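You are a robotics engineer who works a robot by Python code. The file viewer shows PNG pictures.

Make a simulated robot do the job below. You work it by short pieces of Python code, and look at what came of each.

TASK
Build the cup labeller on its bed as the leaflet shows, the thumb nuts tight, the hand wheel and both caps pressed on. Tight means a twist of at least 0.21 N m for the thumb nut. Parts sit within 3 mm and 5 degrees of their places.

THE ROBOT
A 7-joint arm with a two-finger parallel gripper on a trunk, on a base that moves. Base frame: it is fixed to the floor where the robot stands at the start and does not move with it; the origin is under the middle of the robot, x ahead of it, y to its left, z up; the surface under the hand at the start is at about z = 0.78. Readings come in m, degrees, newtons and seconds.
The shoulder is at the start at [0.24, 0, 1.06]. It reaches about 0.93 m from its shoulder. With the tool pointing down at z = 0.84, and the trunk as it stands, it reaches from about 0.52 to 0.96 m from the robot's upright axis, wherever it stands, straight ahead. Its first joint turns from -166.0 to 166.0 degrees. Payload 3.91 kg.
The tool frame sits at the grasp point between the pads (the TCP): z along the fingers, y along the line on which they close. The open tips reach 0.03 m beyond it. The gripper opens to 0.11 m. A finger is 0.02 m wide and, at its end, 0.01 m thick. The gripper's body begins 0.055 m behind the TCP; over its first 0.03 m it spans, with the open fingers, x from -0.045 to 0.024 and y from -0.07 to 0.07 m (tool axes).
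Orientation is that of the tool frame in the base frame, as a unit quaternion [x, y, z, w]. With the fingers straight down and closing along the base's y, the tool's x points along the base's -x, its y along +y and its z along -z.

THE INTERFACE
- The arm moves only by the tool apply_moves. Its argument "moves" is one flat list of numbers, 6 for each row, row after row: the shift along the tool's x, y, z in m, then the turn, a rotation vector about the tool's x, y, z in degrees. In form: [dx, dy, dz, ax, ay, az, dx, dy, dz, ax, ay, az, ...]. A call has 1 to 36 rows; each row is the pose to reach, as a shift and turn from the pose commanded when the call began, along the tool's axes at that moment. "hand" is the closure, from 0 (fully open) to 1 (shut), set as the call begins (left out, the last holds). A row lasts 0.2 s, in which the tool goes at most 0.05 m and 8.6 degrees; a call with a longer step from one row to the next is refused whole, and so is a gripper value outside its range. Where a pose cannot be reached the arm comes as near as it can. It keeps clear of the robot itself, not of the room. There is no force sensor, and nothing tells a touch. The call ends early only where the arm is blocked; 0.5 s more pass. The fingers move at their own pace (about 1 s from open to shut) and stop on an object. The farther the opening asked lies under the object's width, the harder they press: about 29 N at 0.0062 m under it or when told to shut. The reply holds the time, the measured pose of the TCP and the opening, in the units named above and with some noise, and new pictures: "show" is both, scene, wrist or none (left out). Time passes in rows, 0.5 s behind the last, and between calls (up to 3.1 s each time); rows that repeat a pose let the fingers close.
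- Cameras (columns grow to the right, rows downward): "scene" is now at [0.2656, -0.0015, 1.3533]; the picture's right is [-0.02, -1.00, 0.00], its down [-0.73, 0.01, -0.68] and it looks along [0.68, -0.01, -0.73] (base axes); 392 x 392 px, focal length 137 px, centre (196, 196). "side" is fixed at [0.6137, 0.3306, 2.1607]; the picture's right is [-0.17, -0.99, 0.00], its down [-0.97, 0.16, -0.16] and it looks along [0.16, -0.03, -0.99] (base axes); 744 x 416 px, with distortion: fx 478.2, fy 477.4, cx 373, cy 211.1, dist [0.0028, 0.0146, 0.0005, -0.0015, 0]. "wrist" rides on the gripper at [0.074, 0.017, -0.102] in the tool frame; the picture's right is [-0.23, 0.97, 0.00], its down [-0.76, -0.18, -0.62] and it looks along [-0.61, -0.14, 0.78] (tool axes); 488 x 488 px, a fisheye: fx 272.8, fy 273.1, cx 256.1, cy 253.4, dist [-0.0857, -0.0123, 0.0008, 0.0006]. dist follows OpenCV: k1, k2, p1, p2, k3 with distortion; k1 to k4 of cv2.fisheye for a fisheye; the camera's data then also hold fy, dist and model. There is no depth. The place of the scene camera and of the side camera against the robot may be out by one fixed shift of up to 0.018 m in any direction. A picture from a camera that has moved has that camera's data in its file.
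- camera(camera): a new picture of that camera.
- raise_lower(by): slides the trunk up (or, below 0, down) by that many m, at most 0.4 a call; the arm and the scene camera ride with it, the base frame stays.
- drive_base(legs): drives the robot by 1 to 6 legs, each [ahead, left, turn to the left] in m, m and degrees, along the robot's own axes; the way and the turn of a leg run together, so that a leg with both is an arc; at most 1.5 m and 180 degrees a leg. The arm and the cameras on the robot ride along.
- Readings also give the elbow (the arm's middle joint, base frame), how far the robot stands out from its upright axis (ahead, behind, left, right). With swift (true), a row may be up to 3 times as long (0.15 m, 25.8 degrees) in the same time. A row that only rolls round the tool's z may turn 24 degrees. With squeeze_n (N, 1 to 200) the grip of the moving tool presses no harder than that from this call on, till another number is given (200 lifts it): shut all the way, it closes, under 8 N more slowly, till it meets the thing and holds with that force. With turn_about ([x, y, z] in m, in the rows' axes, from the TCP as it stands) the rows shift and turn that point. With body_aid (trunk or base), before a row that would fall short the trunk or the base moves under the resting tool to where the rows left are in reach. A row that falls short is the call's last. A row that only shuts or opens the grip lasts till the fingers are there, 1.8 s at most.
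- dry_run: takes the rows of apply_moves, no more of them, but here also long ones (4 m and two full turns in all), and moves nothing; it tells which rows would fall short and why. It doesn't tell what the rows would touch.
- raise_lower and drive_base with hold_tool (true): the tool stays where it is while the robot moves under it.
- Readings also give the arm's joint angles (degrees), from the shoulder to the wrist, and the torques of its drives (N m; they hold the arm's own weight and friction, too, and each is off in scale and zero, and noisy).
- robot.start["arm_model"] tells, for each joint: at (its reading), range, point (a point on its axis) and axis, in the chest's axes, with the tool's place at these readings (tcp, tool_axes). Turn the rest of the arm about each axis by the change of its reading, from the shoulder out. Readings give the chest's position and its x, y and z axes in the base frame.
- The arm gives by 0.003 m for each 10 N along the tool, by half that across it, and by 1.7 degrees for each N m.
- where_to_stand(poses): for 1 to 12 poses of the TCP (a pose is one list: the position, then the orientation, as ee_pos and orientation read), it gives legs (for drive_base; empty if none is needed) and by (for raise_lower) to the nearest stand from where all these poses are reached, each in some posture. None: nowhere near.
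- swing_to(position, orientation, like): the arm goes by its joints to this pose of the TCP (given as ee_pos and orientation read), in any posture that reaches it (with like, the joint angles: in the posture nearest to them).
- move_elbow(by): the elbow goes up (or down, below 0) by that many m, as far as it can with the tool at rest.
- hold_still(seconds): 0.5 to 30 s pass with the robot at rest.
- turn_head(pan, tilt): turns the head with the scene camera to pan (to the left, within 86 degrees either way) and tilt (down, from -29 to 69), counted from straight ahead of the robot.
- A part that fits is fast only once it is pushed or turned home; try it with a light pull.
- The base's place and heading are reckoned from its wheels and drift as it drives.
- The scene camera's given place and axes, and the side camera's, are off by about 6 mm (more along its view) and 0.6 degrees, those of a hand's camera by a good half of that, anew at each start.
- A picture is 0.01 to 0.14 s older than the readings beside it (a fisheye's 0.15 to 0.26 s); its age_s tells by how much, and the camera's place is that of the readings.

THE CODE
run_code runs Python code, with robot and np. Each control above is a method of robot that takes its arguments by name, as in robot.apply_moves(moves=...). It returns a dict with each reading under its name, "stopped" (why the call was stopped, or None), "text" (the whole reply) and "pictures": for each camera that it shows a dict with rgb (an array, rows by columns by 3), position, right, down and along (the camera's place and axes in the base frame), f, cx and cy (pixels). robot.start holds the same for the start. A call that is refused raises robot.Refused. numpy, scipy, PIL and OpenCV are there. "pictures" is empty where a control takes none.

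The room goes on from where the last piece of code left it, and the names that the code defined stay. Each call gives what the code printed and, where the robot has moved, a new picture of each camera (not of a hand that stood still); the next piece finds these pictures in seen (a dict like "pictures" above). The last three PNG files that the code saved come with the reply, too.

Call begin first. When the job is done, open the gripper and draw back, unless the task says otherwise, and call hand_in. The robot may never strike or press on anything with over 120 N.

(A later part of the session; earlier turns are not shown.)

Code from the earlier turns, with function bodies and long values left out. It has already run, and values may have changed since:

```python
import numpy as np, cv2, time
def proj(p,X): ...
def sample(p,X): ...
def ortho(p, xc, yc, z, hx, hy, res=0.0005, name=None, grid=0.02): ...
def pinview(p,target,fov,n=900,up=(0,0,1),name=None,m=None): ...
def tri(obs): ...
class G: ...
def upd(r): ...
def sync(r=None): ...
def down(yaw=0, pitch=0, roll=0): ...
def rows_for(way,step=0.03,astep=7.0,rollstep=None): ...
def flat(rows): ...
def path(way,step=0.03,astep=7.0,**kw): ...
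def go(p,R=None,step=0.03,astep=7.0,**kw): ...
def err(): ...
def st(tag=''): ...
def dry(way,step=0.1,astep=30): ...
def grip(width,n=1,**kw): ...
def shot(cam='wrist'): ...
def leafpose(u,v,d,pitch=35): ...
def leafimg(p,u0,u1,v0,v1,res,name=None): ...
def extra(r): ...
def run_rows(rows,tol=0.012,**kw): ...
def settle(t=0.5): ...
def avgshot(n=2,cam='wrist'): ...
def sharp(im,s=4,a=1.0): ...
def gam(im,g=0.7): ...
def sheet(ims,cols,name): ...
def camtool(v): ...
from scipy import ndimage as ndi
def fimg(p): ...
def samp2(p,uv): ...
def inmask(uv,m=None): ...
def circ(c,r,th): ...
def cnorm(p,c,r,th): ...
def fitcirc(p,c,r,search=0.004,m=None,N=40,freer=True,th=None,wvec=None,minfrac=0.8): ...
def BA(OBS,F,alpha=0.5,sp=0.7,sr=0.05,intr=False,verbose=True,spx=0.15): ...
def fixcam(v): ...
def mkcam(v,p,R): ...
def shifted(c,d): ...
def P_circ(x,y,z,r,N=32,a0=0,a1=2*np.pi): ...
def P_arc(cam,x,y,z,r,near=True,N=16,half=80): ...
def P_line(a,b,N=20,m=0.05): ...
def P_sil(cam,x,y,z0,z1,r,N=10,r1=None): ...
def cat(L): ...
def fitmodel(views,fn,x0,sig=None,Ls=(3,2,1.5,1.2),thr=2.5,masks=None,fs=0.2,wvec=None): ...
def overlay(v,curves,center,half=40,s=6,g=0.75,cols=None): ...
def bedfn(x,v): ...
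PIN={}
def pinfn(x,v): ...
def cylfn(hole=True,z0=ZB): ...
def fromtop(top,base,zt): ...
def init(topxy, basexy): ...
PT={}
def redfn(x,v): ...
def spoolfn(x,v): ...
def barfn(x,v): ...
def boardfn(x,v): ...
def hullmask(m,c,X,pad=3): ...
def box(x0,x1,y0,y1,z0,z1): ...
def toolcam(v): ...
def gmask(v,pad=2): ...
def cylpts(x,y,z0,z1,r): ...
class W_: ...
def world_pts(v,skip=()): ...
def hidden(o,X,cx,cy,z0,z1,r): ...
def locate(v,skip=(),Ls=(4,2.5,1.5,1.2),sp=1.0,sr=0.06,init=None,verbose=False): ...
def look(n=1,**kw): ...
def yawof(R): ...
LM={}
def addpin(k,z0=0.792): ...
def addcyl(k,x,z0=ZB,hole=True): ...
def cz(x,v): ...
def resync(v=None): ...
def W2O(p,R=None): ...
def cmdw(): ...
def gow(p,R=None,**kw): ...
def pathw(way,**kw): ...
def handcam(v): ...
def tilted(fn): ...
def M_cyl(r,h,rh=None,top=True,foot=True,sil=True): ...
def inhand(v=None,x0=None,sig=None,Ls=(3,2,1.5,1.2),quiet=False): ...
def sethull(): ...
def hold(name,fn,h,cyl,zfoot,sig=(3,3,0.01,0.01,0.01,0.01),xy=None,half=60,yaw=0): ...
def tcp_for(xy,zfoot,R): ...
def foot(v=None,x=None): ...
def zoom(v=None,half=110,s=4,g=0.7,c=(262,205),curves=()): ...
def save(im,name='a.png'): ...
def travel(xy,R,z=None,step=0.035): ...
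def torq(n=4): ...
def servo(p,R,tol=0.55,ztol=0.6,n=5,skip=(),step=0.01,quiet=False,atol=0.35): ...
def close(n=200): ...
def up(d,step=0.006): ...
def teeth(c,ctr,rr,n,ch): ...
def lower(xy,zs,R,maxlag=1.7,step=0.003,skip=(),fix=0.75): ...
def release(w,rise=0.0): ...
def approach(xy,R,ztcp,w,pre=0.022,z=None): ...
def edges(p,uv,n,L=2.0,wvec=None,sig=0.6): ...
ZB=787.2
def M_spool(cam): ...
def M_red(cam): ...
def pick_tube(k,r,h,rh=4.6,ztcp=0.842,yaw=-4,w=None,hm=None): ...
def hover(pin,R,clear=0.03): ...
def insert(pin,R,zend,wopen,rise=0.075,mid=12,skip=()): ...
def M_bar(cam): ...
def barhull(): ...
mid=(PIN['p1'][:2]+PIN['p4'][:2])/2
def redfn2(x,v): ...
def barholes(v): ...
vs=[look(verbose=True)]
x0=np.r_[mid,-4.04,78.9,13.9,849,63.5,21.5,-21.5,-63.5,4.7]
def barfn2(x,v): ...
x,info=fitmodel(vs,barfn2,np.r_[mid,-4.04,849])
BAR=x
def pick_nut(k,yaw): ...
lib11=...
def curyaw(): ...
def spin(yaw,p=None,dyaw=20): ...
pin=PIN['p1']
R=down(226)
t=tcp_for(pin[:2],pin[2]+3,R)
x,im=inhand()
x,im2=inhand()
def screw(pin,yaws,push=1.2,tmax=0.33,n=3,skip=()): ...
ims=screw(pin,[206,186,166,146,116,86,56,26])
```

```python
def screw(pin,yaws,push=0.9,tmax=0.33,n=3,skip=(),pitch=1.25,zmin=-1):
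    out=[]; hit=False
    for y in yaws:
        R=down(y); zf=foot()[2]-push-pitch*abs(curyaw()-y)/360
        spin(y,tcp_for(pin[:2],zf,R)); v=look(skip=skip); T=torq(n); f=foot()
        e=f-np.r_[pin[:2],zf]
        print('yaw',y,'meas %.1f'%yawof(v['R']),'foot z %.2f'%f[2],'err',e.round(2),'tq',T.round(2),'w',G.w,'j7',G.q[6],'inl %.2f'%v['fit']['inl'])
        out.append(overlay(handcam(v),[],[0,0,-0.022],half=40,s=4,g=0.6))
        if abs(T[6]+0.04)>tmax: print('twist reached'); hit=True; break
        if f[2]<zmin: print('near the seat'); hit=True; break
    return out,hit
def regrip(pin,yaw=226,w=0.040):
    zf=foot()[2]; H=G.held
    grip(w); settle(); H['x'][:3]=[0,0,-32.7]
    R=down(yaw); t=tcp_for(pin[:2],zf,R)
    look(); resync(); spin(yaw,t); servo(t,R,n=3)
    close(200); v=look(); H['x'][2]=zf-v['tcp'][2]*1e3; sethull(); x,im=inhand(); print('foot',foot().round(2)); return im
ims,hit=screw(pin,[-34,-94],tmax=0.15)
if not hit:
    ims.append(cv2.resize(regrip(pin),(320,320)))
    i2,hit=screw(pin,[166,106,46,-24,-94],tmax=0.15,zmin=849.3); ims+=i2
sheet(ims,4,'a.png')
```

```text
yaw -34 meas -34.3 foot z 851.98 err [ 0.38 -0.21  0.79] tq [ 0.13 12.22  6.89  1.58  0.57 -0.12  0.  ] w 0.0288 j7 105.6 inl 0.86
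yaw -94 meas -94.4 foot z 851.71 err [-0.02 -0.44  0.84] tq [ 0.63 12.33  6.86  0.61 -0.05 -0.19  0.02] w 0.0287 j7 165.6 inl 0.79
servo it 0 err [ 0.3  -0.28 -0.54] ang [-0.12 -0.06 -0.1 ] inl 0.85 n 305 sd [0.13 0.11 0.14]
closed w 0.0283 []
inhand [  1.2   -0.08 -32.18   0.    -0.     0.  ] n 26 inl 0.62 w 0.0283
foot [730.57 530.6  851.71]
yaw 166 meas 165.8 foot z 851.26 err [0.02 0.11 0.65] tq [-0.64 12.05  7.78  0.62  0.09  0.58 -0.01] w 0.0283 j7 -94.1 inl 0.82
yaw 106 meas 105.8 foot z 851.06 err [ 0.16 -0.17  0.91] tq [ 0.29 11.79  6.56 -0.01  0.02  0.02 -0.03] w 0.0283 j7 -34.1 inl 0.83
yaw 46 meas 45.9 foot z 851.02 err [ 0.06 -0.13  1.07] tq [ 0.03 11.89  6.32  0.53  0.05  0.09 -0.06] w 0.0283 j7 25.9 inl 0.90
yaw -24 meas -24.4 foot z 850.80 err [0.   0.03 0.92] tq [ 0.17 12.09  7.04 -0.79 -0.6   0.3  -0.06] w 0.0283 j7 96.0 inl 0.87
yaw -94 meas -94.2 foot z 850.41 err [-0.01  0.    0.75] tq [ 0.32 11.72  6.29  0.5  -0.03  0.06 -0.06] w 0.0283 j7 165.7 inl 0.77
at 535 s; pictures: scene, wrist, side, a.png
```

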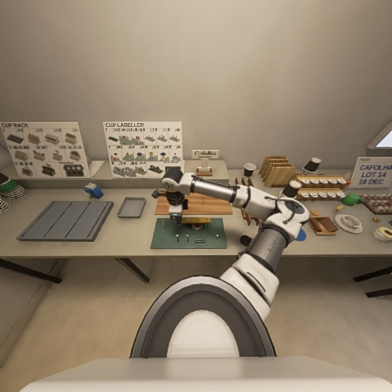

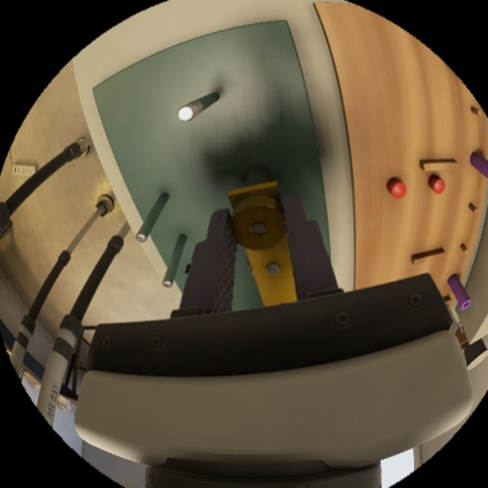

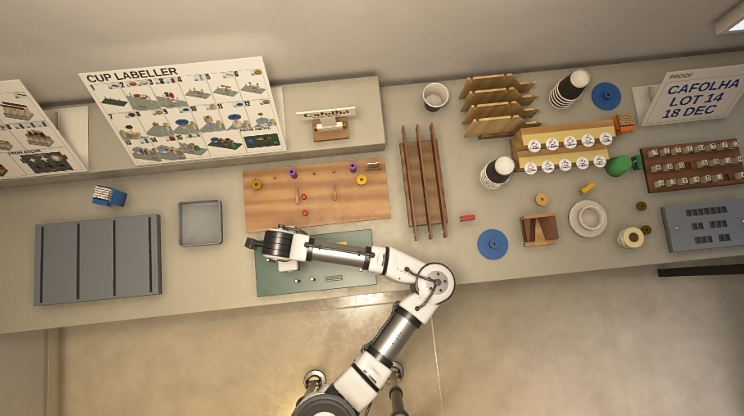

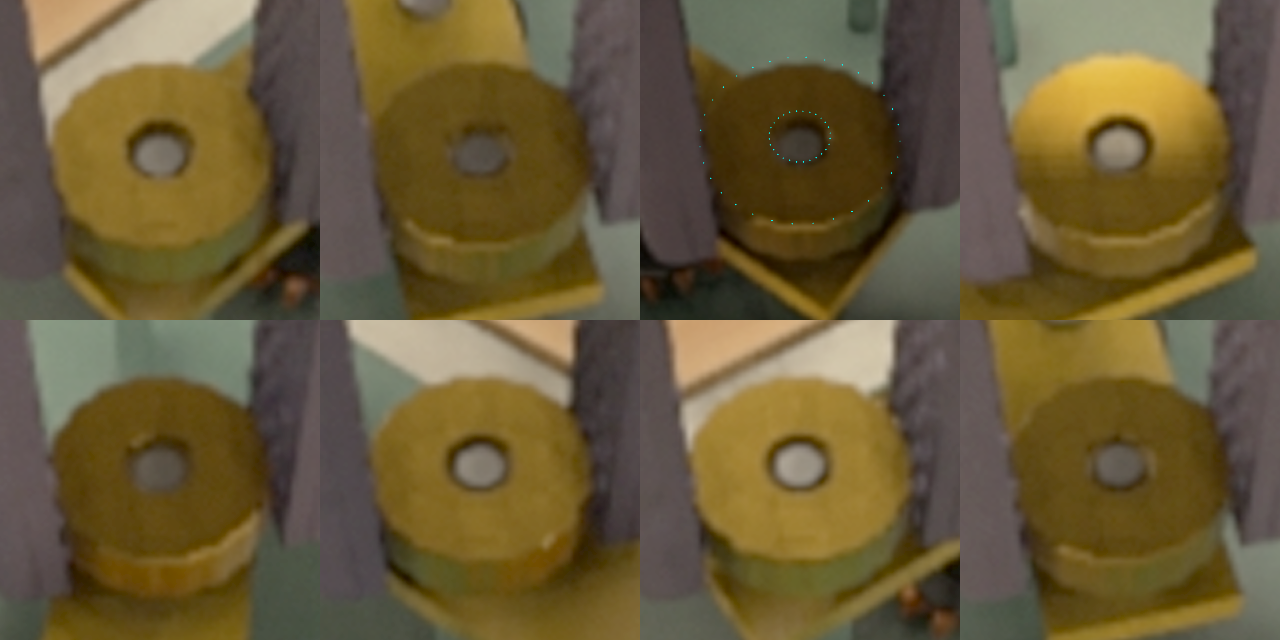

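```python
ims=[cv2.resize(regrip(pin),(320,320))]
i2,hit=screw(pin,[166,106,66,36,16,-4,-24,-44,-64,-79,-94],tmax=0.12,pitch=1.5); ims+=i2
sheet(ims,4,'a.png')
```

```text
servo it 0 err [ 0.42 -0.12 -0.12] ang [-0.18 -0.14 -0.02] inl 0.87 n 305 sd [0.13 0.1  0.14]
closed w 0.0288 []
inhand [  0.4    0.1  -32.55  -0.    -0.     0.  ] n 44 inl 0.75 w 0.0288
foot [730.77 530.66 850.41]
yaw 166 meas 165.9 foot z 850.00 err [0.12 0.08 0.74] tq [ 0.31 12.13  7.02  1.    0.57 -0.28 -0.01] w 0.0288 j7 -93.9 inl 0.78
yaw 106 meas 105.8 foot z 849.74 err [ 0.12 -0.26  0.89] tq [ 0.31 12.18  7.31  0.14 -0.01  0.03  0.01] w 0.0288 j7 -34.1 inl 0.88
yaw 66 meas 65.9 foot z 849.67 err [ 0.12 -0.36  1.  ] tq [ 0.28 12.11  7.2  -0.03  0.02  0.02 -0.04] w 0.0288 j7 6.0 inl 0.91
yaw 36 meas 36.1 foot z 849.65 err [-0.09 -0.22  1.  ] tq [ 0.41 12.42  7.37 -0.53 -0.34  0.1  -0.05] w 0.0288 j7 35.7 inl 0.91
yaw 16 meas 16.1 foot z 849.55 err [-0.08 -0.04  0.88] tq [ 0.52 12.51  7.85 -0.81 -0.37  0.21 -0.02] w 0.0288 j7 55.7 inl 0.93
yaw -4 meas -4.0 foot z 849.51 err [-0.12 -0.    0.95] tq [ 0.42 12.33  7.16  0.17  0.16 -0.12 -0.02] w 0.0288 j7 75.8 inl 0.90
yaw -24 meas -23.9 foot z 849.56 err [-0.09  0.03  1.03] tq [ 1.72 12.71  6.82 -0.28 -0.01 -0.66 -0.05] w 0.0288 j7 95.7 inl 0.84
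yaw -44 meas -44.0 foot z 849.14 err [0.07 0.17 0.56] tq [ 1.54 12.56  6.96 -0.63 -0.07 -0.49 -0.07] w 0.0288 j7 115.7 inl 0.74
yaw -64 meas -63.9 foot z 849.11 err [0.01 0.02 0.95] tq [ 0.46 12.02  7.29 -0.52  0.05 -0.1  -0.03] w 0.0288 j7 135.6 inl 0.78
yaw -79 meas -79.2 foot z 849.18 err [0.01 0.06 1.03] tq [ 0.77 12.39  6.96  0.1   0.05 -0.14 -0.04] w 0.0288 j7 151.0 inl 0.78
yaw -94 meas -94.0 foot z 849.07 err [-0.03 -0.02  0.86] tq [ 0.07 12.24  7.13 -0.06  0.06 -0.08 -0.06] w 0.0288 j7 165.9 inl 0.80
at 587 s; pictures: scene, wrist, side, a.png
```

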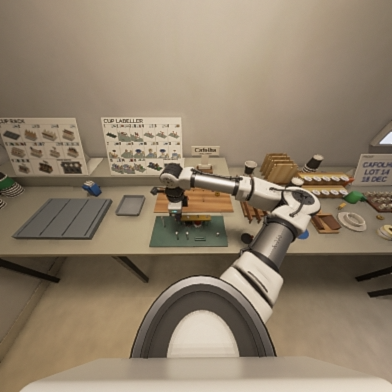

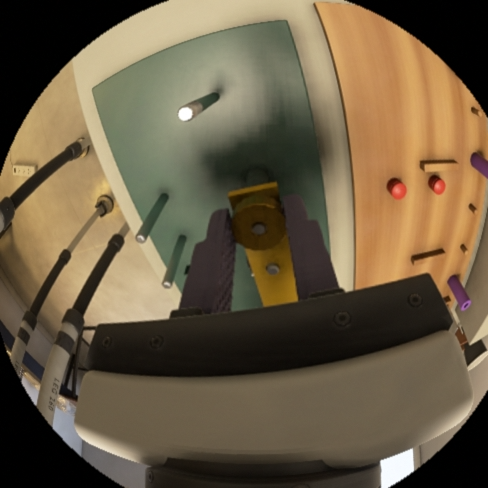

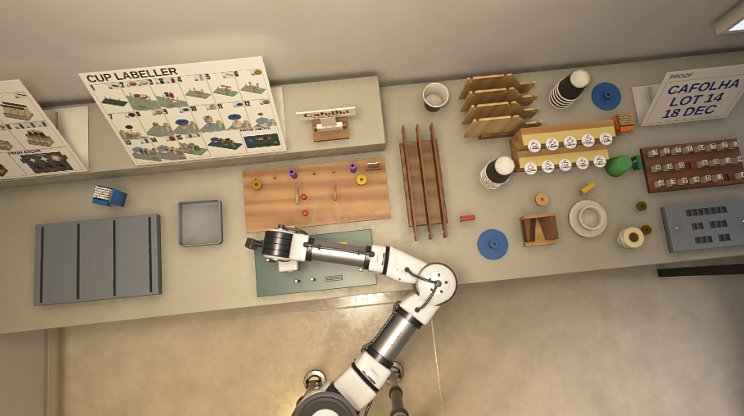

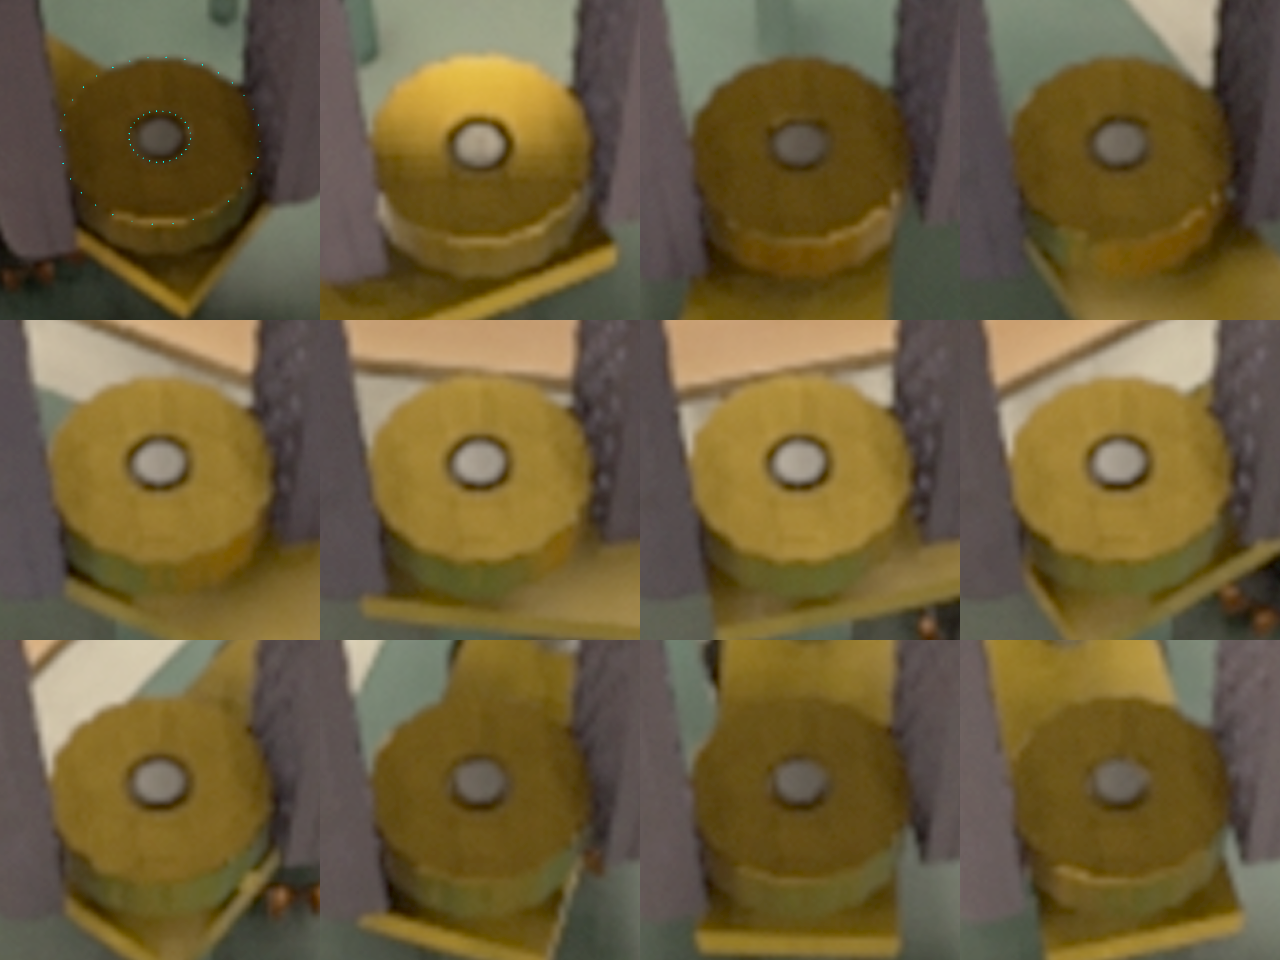

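```python
def screw(pin,yaws,push=0.9,tmax=0.33,n=3,skip=(),pitch=1.5,zmin=-1):
    out=[]; hit=False
    for y in yaws:
        R=down(y); zf=foot()[2]-push-pitch*abs(curyaw()-y)/360
        spin(y,tcp_for(pin[:2],zf,R)); v=look(skip=skip); T=torq(n); f=foot()
        e=f-np.r_[pin[:2],zf]
        print('yaw',y,'lag %.1f'%((yawof(v['R'])-y+180)%360-180),'z %.2f'%f[2],'err',e.round(1),'t567',T[4:].round(2),'w',G.w,'inl %.2f'%v['fit']['inl'])
        out.append(overlay(handcam(v),[],[0,0,-0.022],half=40,s=4,g=0.6))
        if abs(T[6]+0.04)>tmax: print('twist reached'); hit=True; break
        if f[2]<zmin: print('near the seat'); hit=True; break
    return out,hit
ims=[cv2.resize(regrip(pin),(320,320))]
i2,hit=screw(pin,list(range(216,-90,-10)),tmax=0.10); ims+=i2[-3:]
sheet(ims,4,'a.png')
```

```text
servo it 1 err [0.04 0.13 0.28] ang [-0.02 -0.06  0.25] inl 0.86 n 304 sd [0.13 0.1  0.14]
closed w 0.0286 []
inhand [  0.63  -0.08 -33.     0.    -0.    -0.  ] n 36 inl 0.69 w 0.0286
foot [730.64 530.68 849.07]
yaw 216 lag -0.0 z 849.04 err [0.2 0.  0.9] t567 [-0.03  0.03 -0.04] w 0.0286 inl 0.83
yaw 206 lag 0.0 z 848.90 err [0.2 0.1 0.8] t567 [-0.02 -0.01 -0.1 ] w 0.0286 inl 0.81
yaw 196 lag 0.3 z 848.88 err [ 0.2 -0.   0.9] t567 [-0.02 -0.04 -0.09] w 0.0286 inl 0.79
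yaw 186 lag 0.3 z 848.80 err [ 0.1 -0.   0.9] t567 [-0.06 -0.01 -0.07] w 0.0286 inl 0.83
yaw 176 lag 0.4 z 848.68 err [0.1 0.1 0.8] t567 [ 0.02 -0.08 -0.08] w 0.0286 inl 0.81
yaw 166 lag 0.4 z 848.64 err [0.1 0.  0.9] t567 [-0.04 -0.01 -0.08] w 0.0286 inl 0.79
yaw 156 lag 0.2 z 848.66 err [ 0.2 -0.1  1. ] t567 [ 0.06  0.62 -0.02] w 0.0286 inl 0.86
yaw 146 lag 0.3 z 848.66 err [ 0.2 -0.   0.9] t567 [-0.4   0.07 -0.04] w 0.0286 inl 0.85
yaw 136 lag 0.2 z 848.61 err [ 0.2 -0.2  0.9] t567 [ 0.16  0.65 -0.05] w 0.0286 inl 0.88
yaw 126 lag 0.2 z 848.59 err [ 0.2 -0.2  0.9] t567 [ 0.03  0.69 -0.05] w 0.0288 inl 0.84
yaw 116 lag 0.2 z 848.47 err [ 0.1 -0.2  0.8] t567 [-0.46  0.77 -0.06] w 0.0288 inl 0.83
yaw 106 lag 0.3 z 848.42 err [ 0.2 -0.1  0.9] t567 [-0.39  0.81 -0.1 ] w 0.0288 inl 0.84
yaw 96 lag 0.2 z 848.47 err [ 0.2 -0.3  1. ] t567 [ 0.06  0.61 -0.08] w 0.0288 inl 0.85
yaw 86 lag 0.2 z 848.38 err [ 0.2 -0.3  0.9] t567 [ 0.05  0.46 -0.03] w 0.0288 inl 0.82
yaw 76 lag 0.3 z 848.43 err [ 0.1 -0.2  1. ] t567 [-0.02  0.03 -0.06] w 0.0288 inl 0.88
yaw 66 lag 0.3 z 848.45 err [ 0.1 -0.3  1. ] t567 [ 0.02  0.12 -0.03] w 0.0288 inl 0.91
yaw 56 lag 0.2 z 848.49 err [ 0.1 -0.3  1. ] t567 [ 0.14  0.55 -0.04] w 0.0288 inl 0.92
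yaw 46 lag 0.2 z 848.47 err [-0.  -0.3  0.9] t567 [ 0.2   0.66 -0.08] w 0.0288 inl 0.92
yaw 36 lag -0.0 z 848.38 err [-0.  -0.2  0.9] t567 [ 0.2   0.61 -0.07] w 0.0287 inl 0.93
yaw 26 lag 0.1 z 848.35 err [-0.  -0.2  0.9] t567 [ 0.11  0.63 -0.06] w 0.0287 inl 0.92
yaw 16 lag -0.0 z 848.24 err [0.  0.  0.8] t567 [ 0.15  0.7  -0.05] w 0.0287 inl 0.92
yaw 6 lag 0.1 z 848.26 err [ 0.1 -0.1  1. ] t567 [ 0.18  0.61 -0.04] w 0.0287 inl 0.91
yaw -4 lag 0.0 z 848.29 err [-0.  -0.2  1. ] t567 [-0.37  0.84 -0.01] w 0.0287 inl 0.90
yaw -14 lag -0.0 z 848.28 err [-0.  -0.1  0.9] t567 [ 0.24  0.65 -0.04] w 0.0285 inl 0.88
yaw -24 lag 0.1 z 848.22 err [ 0.  -0.1  0.9] t567 [ 0.2   0.67 -0.05] w 0.0285 inl 0.85
yaw -34 lag -0.0 z 848.03 err [0.1 0.  0.7] t567 [ 0.13  0.79 -0.03] w 0.0285 inl 0.86
yaw -44 lag 0.2 z 848.12 err [ 0.  -0.2  1. ] t567 [ 0.14  0.69 -0.08] w 0.0285 inl 0.74
yaw -54 lag 0.3 z 847.82 err [ 0.2 -0.2  0.6] t567 [ 0.13  0.65 -0.02] w 0.0285 inl 0.72
yaw -64 lag 0.1 z 847.90 err [ 0.1 -0.2  1. ] t567 [ 0.06  0.03 -0.06] w 0.0283 inl 0.78
yaw -74 lag 0.2 z 847.79 err [-0.2 -0.3  0.8] t567 [ 0.12 -0.01 -0.15] w 0.0283 inl 0.78
twist reached
at 686 s; pictures: scene, wrist, side, a.png
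```

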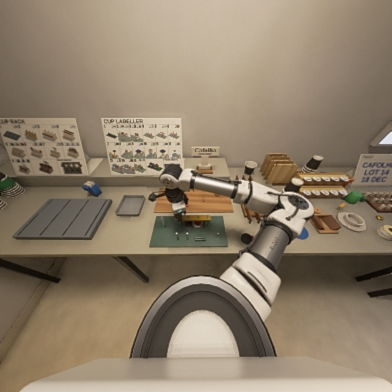

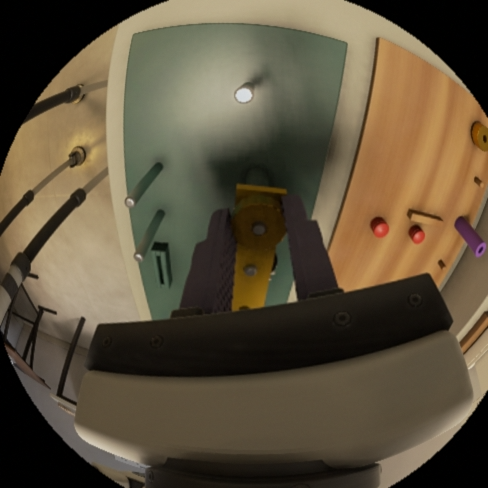

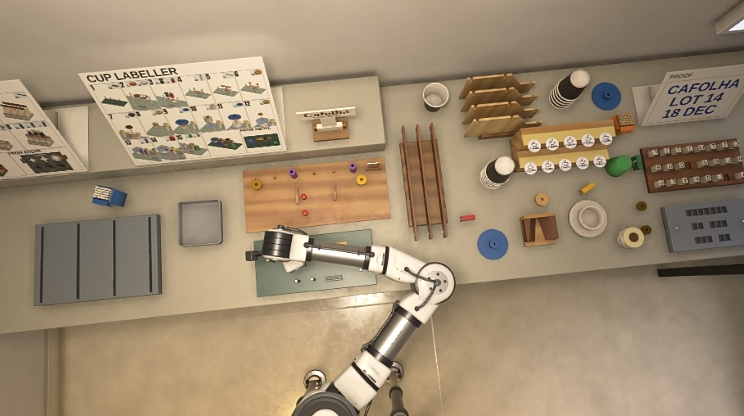

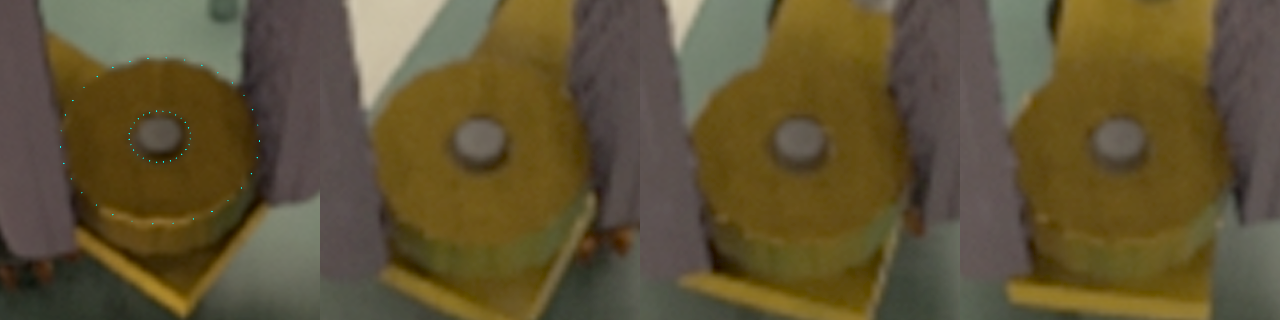

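```python
def nutimg(v,z=None,half=0.019,n=300):
    x=G.held['x']; c=handcam(v)
    return gam(ortho(c,x[0]/1e3,x[1]/1e3,(x[2]+13.8)/1e3,half,half,res=2*half/n,grid=0),0.6)
ims=[nutimg(G.v)]
print(torq(6))
for y in (-78,-82,-86):
    r=spin(y); T0=r['joint torques'][6]; v=look(); T=[settle()['joint torques'][6] for i in range(5)]
    print(y,'first',T0,'then',T,'lag %.2f'%((yawof(v['R'])-y+180)%360-180),'z %.2f'%foot()[2],'w',G.w,'j7',G.q[6]); ims.append(nutimg(v))
    if abs(np.mean(T)+0.04)>0.4: break
sheet(ims,4,'a.png')
```

```text
[ 0.285  12.1367  7.255   0.33    0.0833  0.0217 -0.1383]
-78 first -0.02 then [0.01, -0.03, 0.02, -0.05, -0.05] lag 0.29 z 847.79 w 0.0283 j7 149.8
-82 first 0.0 then [0.06, -0.08, -0.06, -0.04, -0.09] lag 0.25 z 847.88 w 0.0283 j7 153.8
-86 first -0.04 then [-0.1, -0.05, -0.06, -0.02, -0.07] lag 0.42 z 847.88 w 0.0283 j7 157.7
at 700 s; pictures: scene, wrist, side, a.png
```

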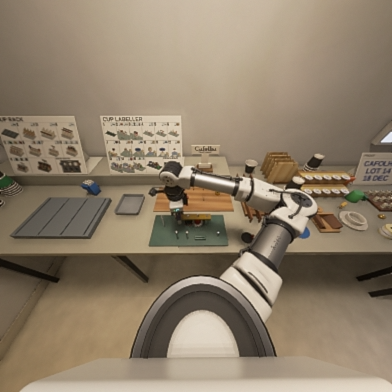

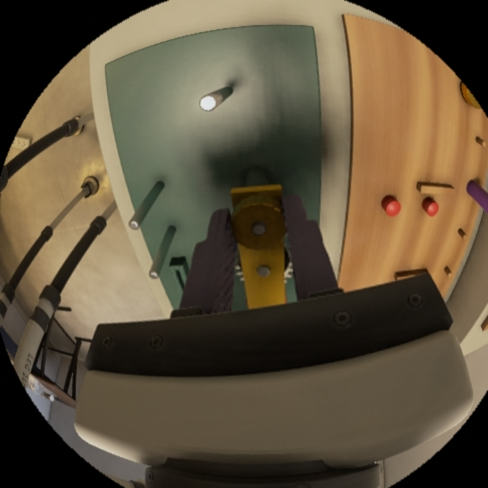

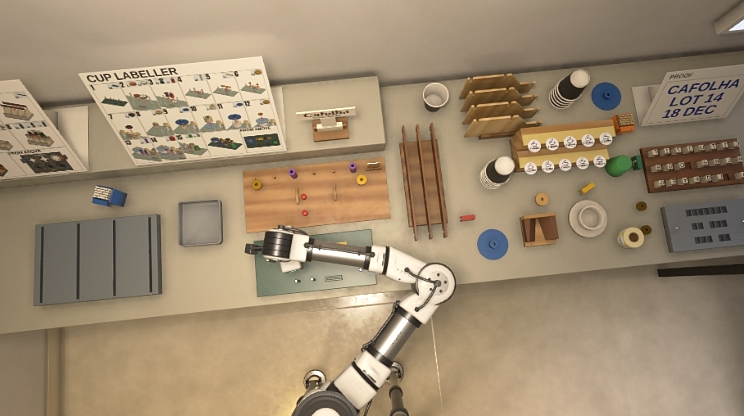

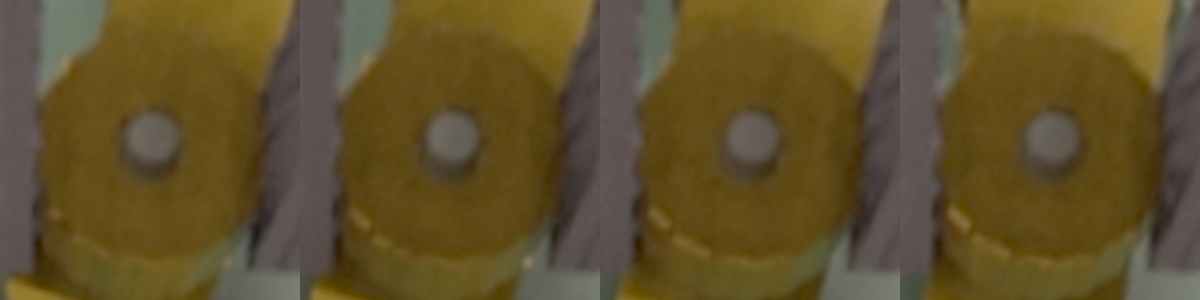

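```python
HN=G.held; zf_keep=foot()[2]
grip(0.044); settle(); G.held=None; look(); resync()
vs=[]
for y in (-50,-4,86,176):
    spin(y); vs.append(look())
def nutfn(x,v):
    cx,cy,zt,r=np.array(x)/1e3; cam=v['position']
    return cat([P_circ(cx,cy,zt,r,40)])
x,info=fitmodel(vs,nutfn,np.r_[pin[:2],862.5,14.8]); print('nut top',x.round(2),info['inl'],info['sd'])
xb2,info=fitmodel(vs,barfn2,BAR); print('bar',xb2.round(2),info['inl'])
sheet([overlay(v,[nutfn(x,v),P_arc(v['position'],x[0]/1e3,x[1]/1e3,xb2[3]/1e3,0.0148),barfn2(xb2,v)],np.r_[x[:2],855]/1e3,half=40,s=5.5,g=0.6) for v in vs],4,'a.png')
```

```text
nut top [730.57 530.53 863.01  14.57] 0.656934306569343 [0.0561 0.0418 0.0777 0.0355]
bar [726.11 467.16  -3.97 848.42] 0.8597560975609756
at 713 s; pictures: scene, wrist, side, a.png
```

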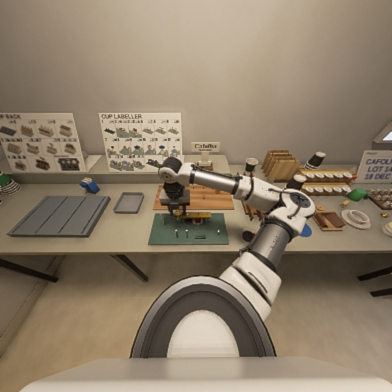

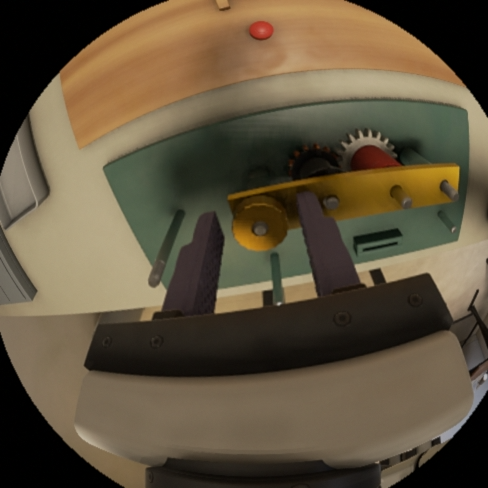

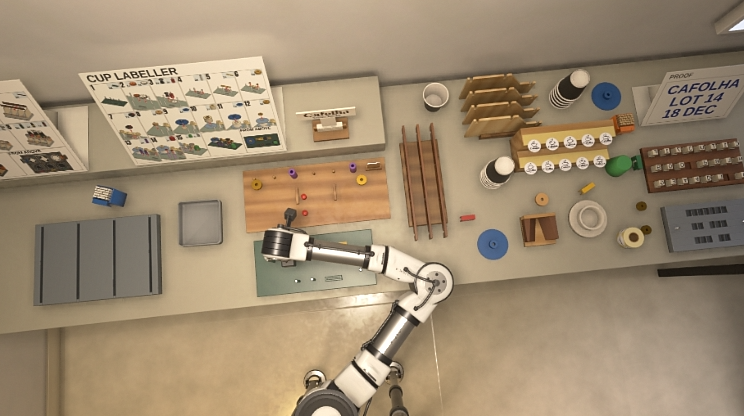

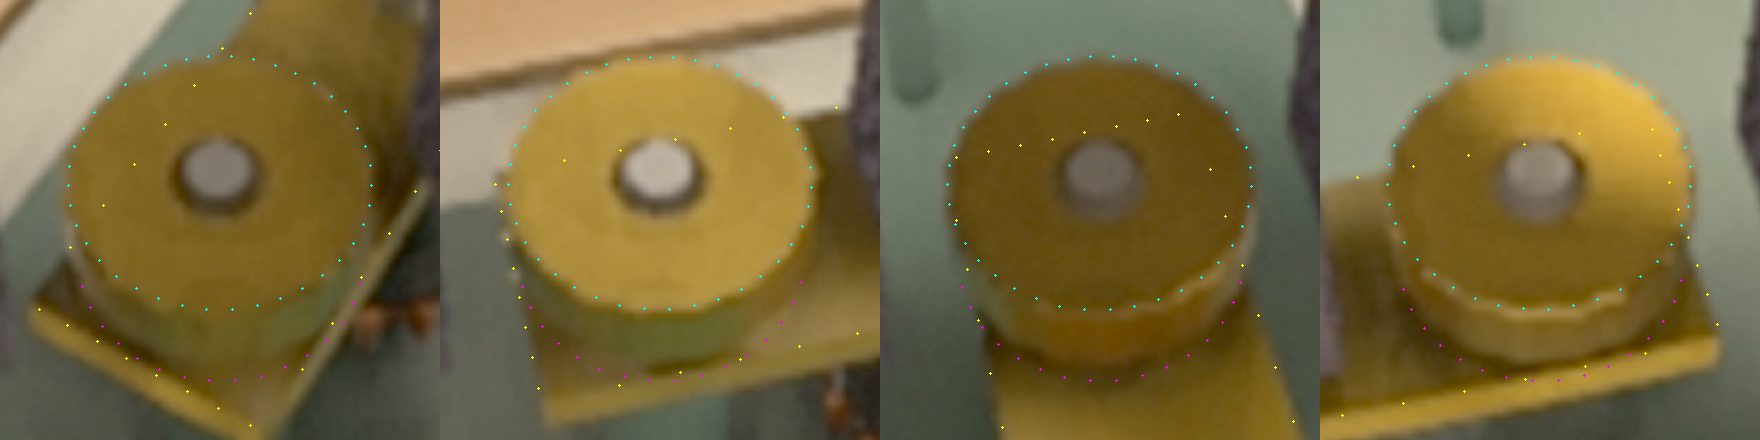

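```python
G.held=HN; HN['x'][:3]=[0,0,-33]; 
def regrip(pin,yaw=226,w=0.040,zf=None):
    zf=foot()[2] if zf is None else zf; H=G.held
    grip(w); settle(); H['x'][:3]=[0,0,-32.7]
    R=down(yaw); t=tcp_for(pin[:2],zf,R)
    look(); resync(); spin(yaw,t); servo(t,R,n=3)
    close(200); v=look(); H['x'][2]=zf-v['tcp'][2]*1e3; sethull(); x,im=inhand(); print('foot',foot().round(2)); return im
regrip(pin,zf=848.8)
ims=[nutimg(G.v)]
def tighten(pin,y,y1,dy=10,tmax=0.1,n=3,push=0.8):
    ims=[]
    while y-dy>=y1:
        y-=dy; R=down(y); zf=foot()[2]-push
        r=spin(y,tcp_for(pin[:2],zf,R)); T0=r['joint torques'][6]; v=look(); T=torq(n); f=foot()
        print('yaw',y,'lag %.1f'%((yawof(v['R'])-y+180)%360-180),'z %.2f'%f[2],'err',(f-np.r_[pin[:2],zf]).round(1),'t7 first',T0,'t567',T[4:].round(2),'w',G.w,'inl %.2f'%v['fit']['inl'])
        ims.append(nutimg(v))
        if T[6]+0.04>tmax or T0+0.04>tmax+0.08 or T[6]+0.04<-0.2: return y,True,ims
    return y,False,ims
y,hit,i2=tighten(pin,226,-90); ims+=i2[-7:]
sheet(ims,4,'a.png')
```

```text
servo it 1 err [ 0.29  0.51 -0.14] ang [ 0.07 -0.22 -0.03] inl 0.82 n 300 sd [0.12 0.11 0.15]
closed w 0.0292 []
inhand [  0.36   0.07 -32.54  -0.    -0.     0.  ] n 40 inl 0.53 w 0.0292
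foot [730.93 531.16 848.8 ]
yaw 216 lag -0.0 z 848.73 err [0.5 0.4 0.7] t7 first 0.01 t567 [ 0.01  0.03 -0.06] w 0.0292 inl 0.84
yaw 206 lag 0.1 z 848.65 err [0.6 0.3 0.7] t7 first -0.04 t567 [ 0.09 -0.02 -0.05] w 0.0292 inl 0.77
yaw 196 lag 0.0 z 848.51 err [0.6 0.2 0.7] t7 first -0.02 t567 [ 0.14  0.52 -0.02] w 0.0292 inl 0.74
yaw 186 lag 0.1 z 848.48 err [0.6 0.1 0.8] t7 first -0.03 t567 [0.64 0.35 0.  ] w 0.0292 inl 0.76
yaw 176 lag -0.0 z 848.40 err [0.5 0.1 0.7] t7 first 0.02 t567 [ 0.53  0.24 -0.02] w 0.0292 inl 0.79
yaw 166 lag -0.2 z 848.40 err [ 0.6 -0.   0.8] t7 first -0.04 t567 [ 0.55  0.24 -0.04] w 0.0292 inl 0.83
yaw 156 lag 0.0 z 848.42 err [ 0.6 -0.3  0.8] t7 first 0.01 t567 [0.54 0.37 0.02] w 0.0292 inl 0.88
yaw 146 lag 0.1 z 848.30 err [ 0.6 -0.3  0.7] t7 first 0.02 t567 [ 0.64  0.38 -0.05] w 0.0292 inl 0.89
yaw 136 lag -0.1 z 848.22 err [ 0.5 -0.4  0.7] t7 first -0.01 t567 [ 0.56  0.48 -0.08] w 0.0292 inl 0.89
yaw 126 lag -0.1 z 848.11 err [ 0.4 -0.5  0.7] t7 first -0.01 t567 [ 0.12  0.6  -0.05] w 0.0292 inl 0.86
yaw 116 lag -0.2 z 848.12 err [ 0.3 -0.5  0.8] t7 first -0.08 t567 [ 0.11  0.53 -0.06] w 0.0292 inl 0.83
yaw 106 lag -0.1 z 848.14 err [ 0.3 -0.5  0.8] t7 first -0.01 t567 [ 0.15  0.58 -0.06] w 0.0292 inl 0.84
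yaw 96 lag 0.2 z 848.11 err [ 0.2 -0.6  0.8] t7 first -0.01 t567 [ 0.17  0.55 -0.03] w 0.0292 inl 0.83
yaw 86 lag 0.3 z 848.13 err [ 0.2 -0.6  0.8] t7 first 0.08 t567 [ 0.18  0.57 -0.01] w 0.0292 inl 0.87
yaw 76 lag 0.2 z 848.20 err [ 0.2 -0.6  0.9] t7 first 0.02 t567 [-0.02  0.14  0.01] w 0.0292 inl 0.88
yaw 66 lag 0.4 z 848.21 err [ 0.1 -0.6  0.8] t7 first -0.02 t567 [-0.01  0.1   0.01] w 0.0292 inl 0.87
yaw 56 lag 0.2 z 848.30 err [ 0.  -0.6  0.9] t7 first 0.09 t567 [0.02 0.54 0.  ] w 0.0292 inl 0.86
yaw 46 lag 0.1 z 848.14 err [-0.1 -0.5  0.6] t7 first -0.03 t567 [ 0.16  0.74 -0.06] w 0.0292 inl 0.85
yaw 36 lag 0.1 z 848.09 err [-0.2 -0.3  0.8] t7 first 0.11 t567 [-0.02  0.08  0.  ] w 0.0292 inl 0.88
yaw 26 lag 0.1 z 848.09 err [-0.2 -0.3  0.8] t7 first 0.11 t567 [ 0.07  0.48 -0.01] w 0.0292 inl 0.86
yaw 16 lag 0.2 z 848.01 err [-0.3 -0.   0.7] t7 first 0.06 t567 [ 0.16  0.62 -0.01] w 0.0292 inl 0.86
yaw 6 lag 0.1 z 847.97 err [-0.1 -0.1  0.8] t7 first 0.1 t567 [-0.14  0.75 -0.01] w 0.0292 inl 0.83
yaw -4 lag 0.2 z 847.75 err [-0.1 -0.1  0.6] t7 first 0.11 t567 [0.27 0.52 0.01] w 0.029 inl 0.90
yaw -14 lag 0.1 z 847.38 err [-0.1 -0.   0.4] t7 first 0.15 t567 [ 0.08  0.   -0.03] w 0.0285 inl 0.85
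at 788 s; pictures: scene, wrist, side, a.png
```

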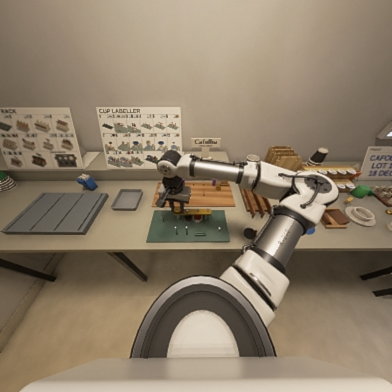

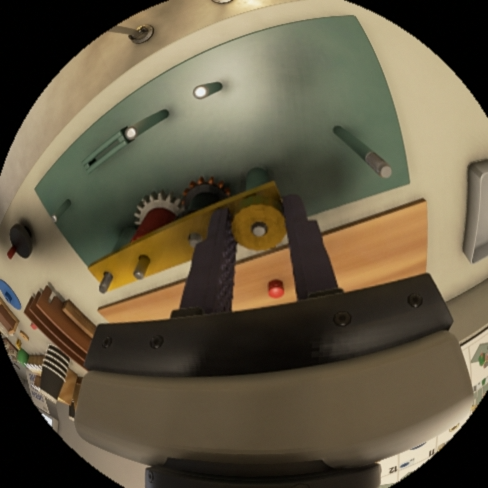

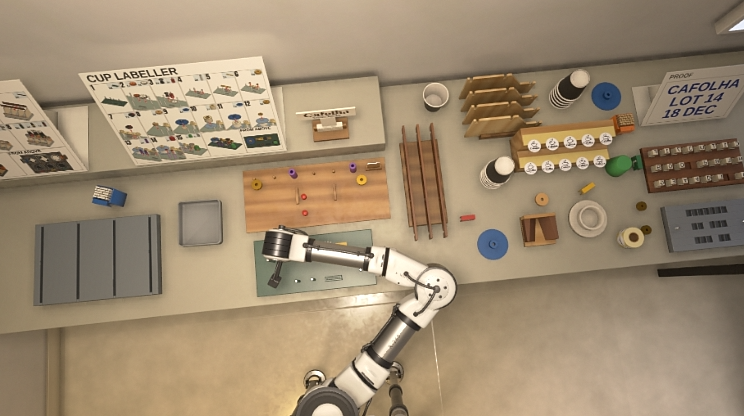

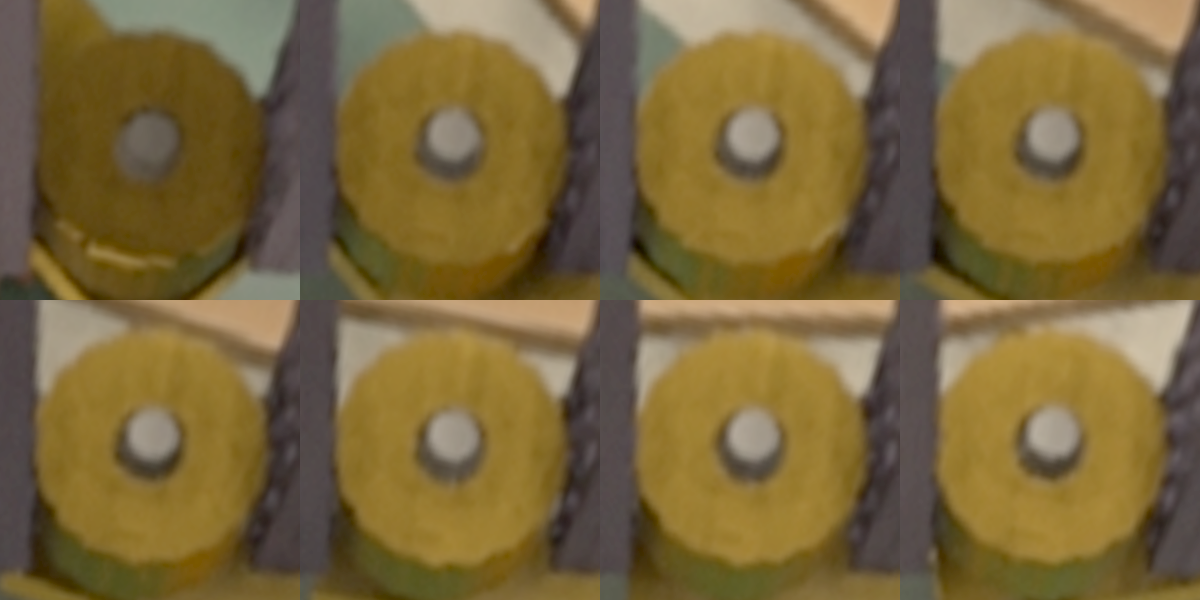

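```python
def nutworld(v,pin,zt,half=0.018,n=300):
    return gam(ortho(v,pin[0]/1e3,pin[1]/1e3,zt/1e3,half,half,res=2*half/n,grid=0),0.7)
def lobes(v,pin,zt,nl=None):
    th=np.radians(np.arange(0,360,2.)); c=np.r_[pin[:2],zt]/1e3
    uv,n=cnorm(v,c,0.0147,th); off,s=edges(v,uv,n,1.5); ok=inmask(uv,gmask(v,1))&(s>2.5)
    sm=ndi.gaussian_filter1d(off*ok,6,mode='wrap')/np.maximum(ndi.gaussian_filter1d(ok*1.,6,mode='wrap'),1e-3); d=(off-sm)*ok
    F=np.array([(d*np.exp(1j*k*th)).sum()/max(ok.sum(),1) for k in range(10,31)])
    k=nl or int(np.abs(F).argmax()+10)
    return k,round(float(np.degrees(np.angle(F[k-10]))/k),1),round(float(abs(F[k-10])),3)
ZT=862.4
ims=[nutworld(G.v,pin,ZT)]; print(lobes(G.v,pin,ZT)); keep=[G.v]
for y in (-21,-28,-35,-42,-49):
    r=spin(y,tcp_for(pin[:2],foot()[2]-0.2,down(y))); T0=r['joint torques'][6]; a0=yawof(G.R); v=look(); keep.append(v)
    print(y,'first',T0,'lag first %.2f'%((a0-y+180)%360-180),'then',G.r['joint torques'][6],'lag %.2f'%((yawof(v['R'])-y+180)%360-180),'z %.2f'%foot()[2],'w',G.w,lobes(v,pin,ZT),'inl %.2f'%v['fit']['inl']); ims.append(nutworld(v,pin,ZT))
sheet([sharp(i,6,1.5) for i in ims],6,'a.png')
```

```text
(19, -3.3, 0.084)
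-21 first 0.15 lag first 0.61 then 0.08 lag 0.43 z 847.36 w 0.0285 (18, 2.2, 0.129) inl 0.89
-28 first 0.18 lag first 0.34 then 0.13 lag 0.17 z 847.42 w 0.0285 (18, -4.7, 0.112) inl 0.87
-35 first 0.19 lag first 0.67 then 0.06 lag 0.28 z 847.23 w 0.0285 (18, 8.8, 0.096) inl 0.81
-42 first 0.18 lag first 0.67 then 0.07 lag 0.38 z 847.13 w 0.0285 (12, 13.5, 0.097) inl 0.75
-49 first 0.22 lag first 0.84 then 0.13 lag 0.43 z 846.98 w 0.0285 (13, -4.2, 0.181) inl 0.72
at 793 s; pictures: scene, wrist, side, a.png
```

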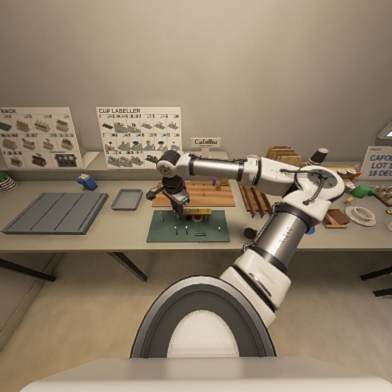

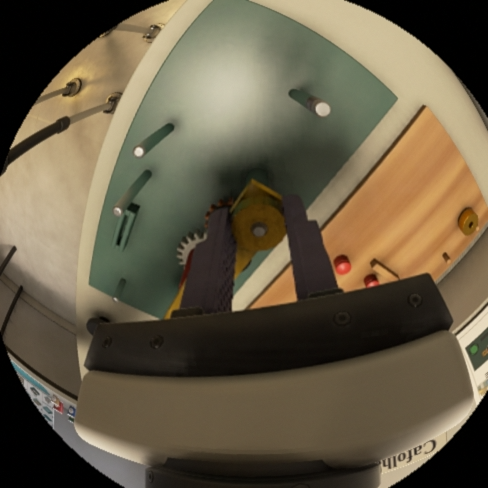

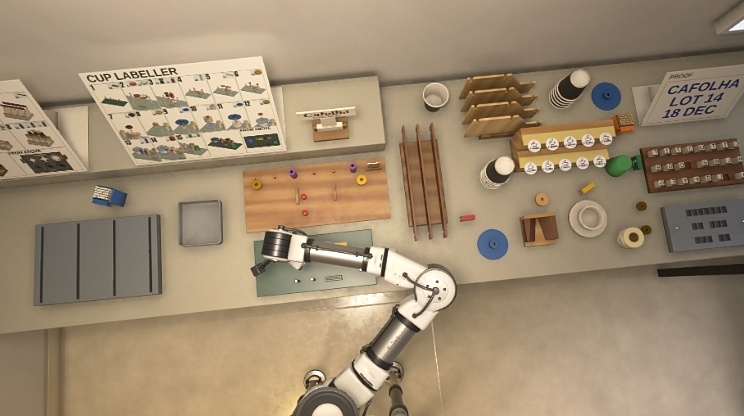

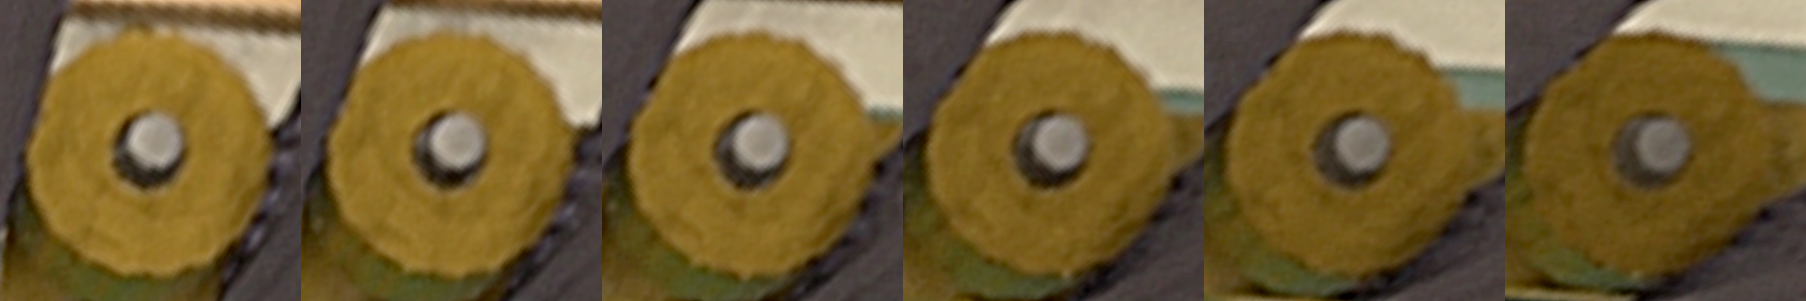

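```python
def finish(pin,y,y1,ZT,dy=7,tmax=0.42,push=0.2):
    ims=[]
    while y-dy>=y1:
        y-=dy
        r=spin(y,tcp_for(pin[:2],foot()[2]-push,down(y))); T0=r['joint torques'][6]; a0=yawof(G.R); v=look()
        print(y,'first',T0,'lag first %.2f'%((a0-y+180)%360-180),'then',G.r['joint torques'][6],'lag %.2f'%((yawof(v['R'])-y+180)%360-180),'z %.2f'%foot()[2],'w',G.w,lobes(v,pin,ZT,18),'inl %.2f'%v['fit']['inl']); ims.append(nutworld(v,pin,ZT))
        if T0+0.04>tmax: return y,True,ims
    return y,False,ims
y,hit,ims=finish(pin,-49,-94,ZT)
sheet([sharp(i,6,1.5) for i in ims],6,'a.png')
```

```text
-56 first 0.27 lag first 0.72 then 0.08 lag 0.26 z 847.03 w 0.0285 (18, -4.6, 0.089) inl 0.73
-63 first 0.3 lag first 0.74 then 0.13 lag 0.24 z 847.10 w 0.0285 (18, 4.0, 0.077) inl 0.74
-70 first 0.26 lag first 0.94 then 0.12 lag 0.40 z 847.08 w 0.0285 (18, 0.9, 0.025) inl 0.78
-77 first 0.33 lag first 0.65 then 0.19 lag 0.29 z 847.00 w 0.0285 (18, -10.0, 0.164) inl 0.79
-84 first 0.3 lag first 0.81 then 0.16 lag 0.23 z 847.02 w 0.0285 (18, 3.4, 0.113) inl 0.77
-91 first 0.31 lag first 0.84 then 0.17 lag 0.36 z 847.03 w 0.0286 (18, -0.4, 0.05) inl 0.80
at 799 s; pictures: scene, wrist, side, a.png
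```

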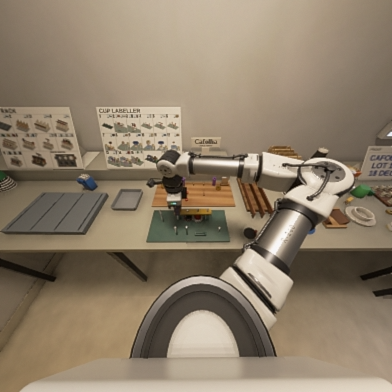

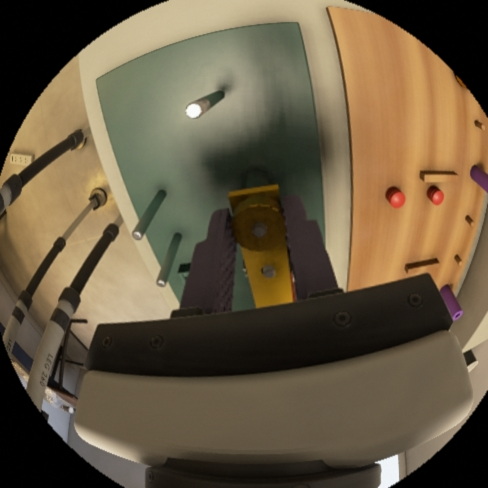

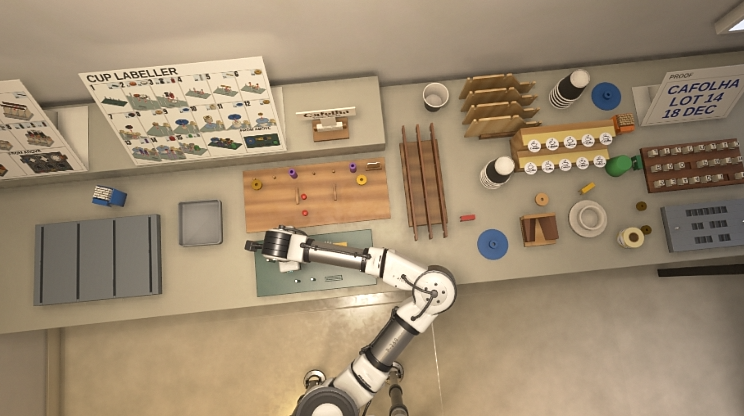

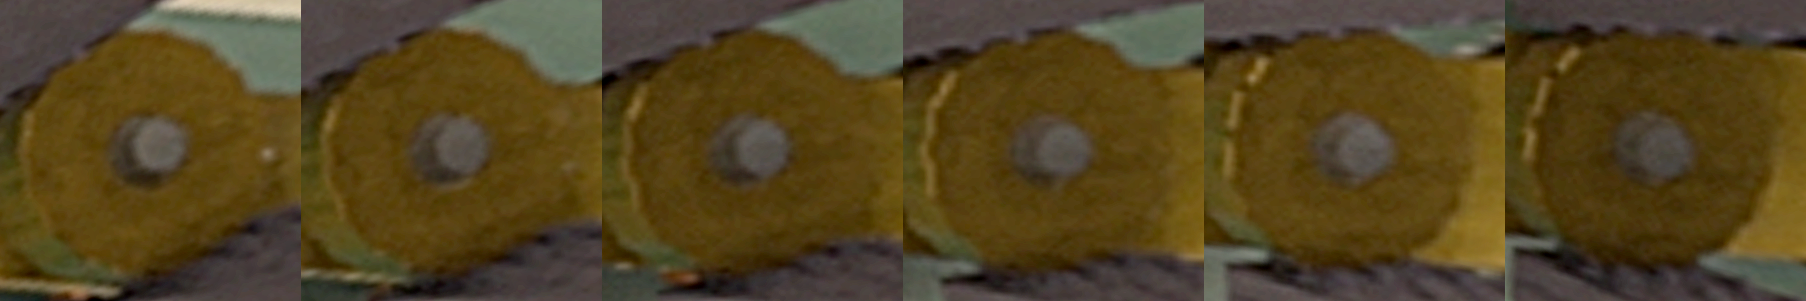

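```python
regrip(pin,yaw=40,zf=848.5)
y,hit,ims=finish(pin,40,-16,ZT,tmax=0.46)
sheet([sharp(i,6,1.5) for i in ims],4,'a.png')
```

```text
servo it 0 err [-0.25 -0.23  0.29] ang [ 0.25 -0.06 -0.27] inl 0.88 n 445 sd [0.09 0.1  0.12]
closed w 0.0286 []
inhand [ -0.16   0.21 -33.04  -0.     0.01  -0.  ] n 39 inl 0.59 w 0.0286
foot [730.41 530.38 848.5 ]
33 first 0.14 lag first 0.35 then 0.1 lag 0.21 z 848.50 w 0.0284 (18, -3.4, 0.144) inl 0.89
26 first 0.3 lag first 0.46 then 0.18 lag 0.22 z 848.52 w 0.0285 (18, -4.9, 0.179) inl 0.89
19 first 0.37 lag first 0.58 then 0.19 lag 0.35 z 848.61 w 0.0285 (18, 8.6, 0.109) inl 0.86
12 first 0.27 lag first 0.63 then 0.2 lag 0.46 z 848.62 w 0.029 (18, 4.4, 0.142) inl 0.87
5 first 0.1 lag first 0.27 then 0.07 lag 0.24 z 848.81 w 0.0289 (18, 3.1, 0.143) inl 0.82
-2 first 0.09 lag first 0.05 then 0.06 lag -0.01 z 849.19 w 0.0289 (18, 1.5, 0.11) inl 0.89
-9 first 0.0 lag first -0.06 then 0.02 lag -0.03 z 849.86 w 0.0283 (18, 3.4, 0.151) inl 0.76
-16 first 0.33 lag first 0.83 then 0.19 lag 0.47 z 849.76 w 0.0282 (18, 2.2, 0.155) inl 0.85
at 817 s; pictures: scene, wrist, side, a.png
```

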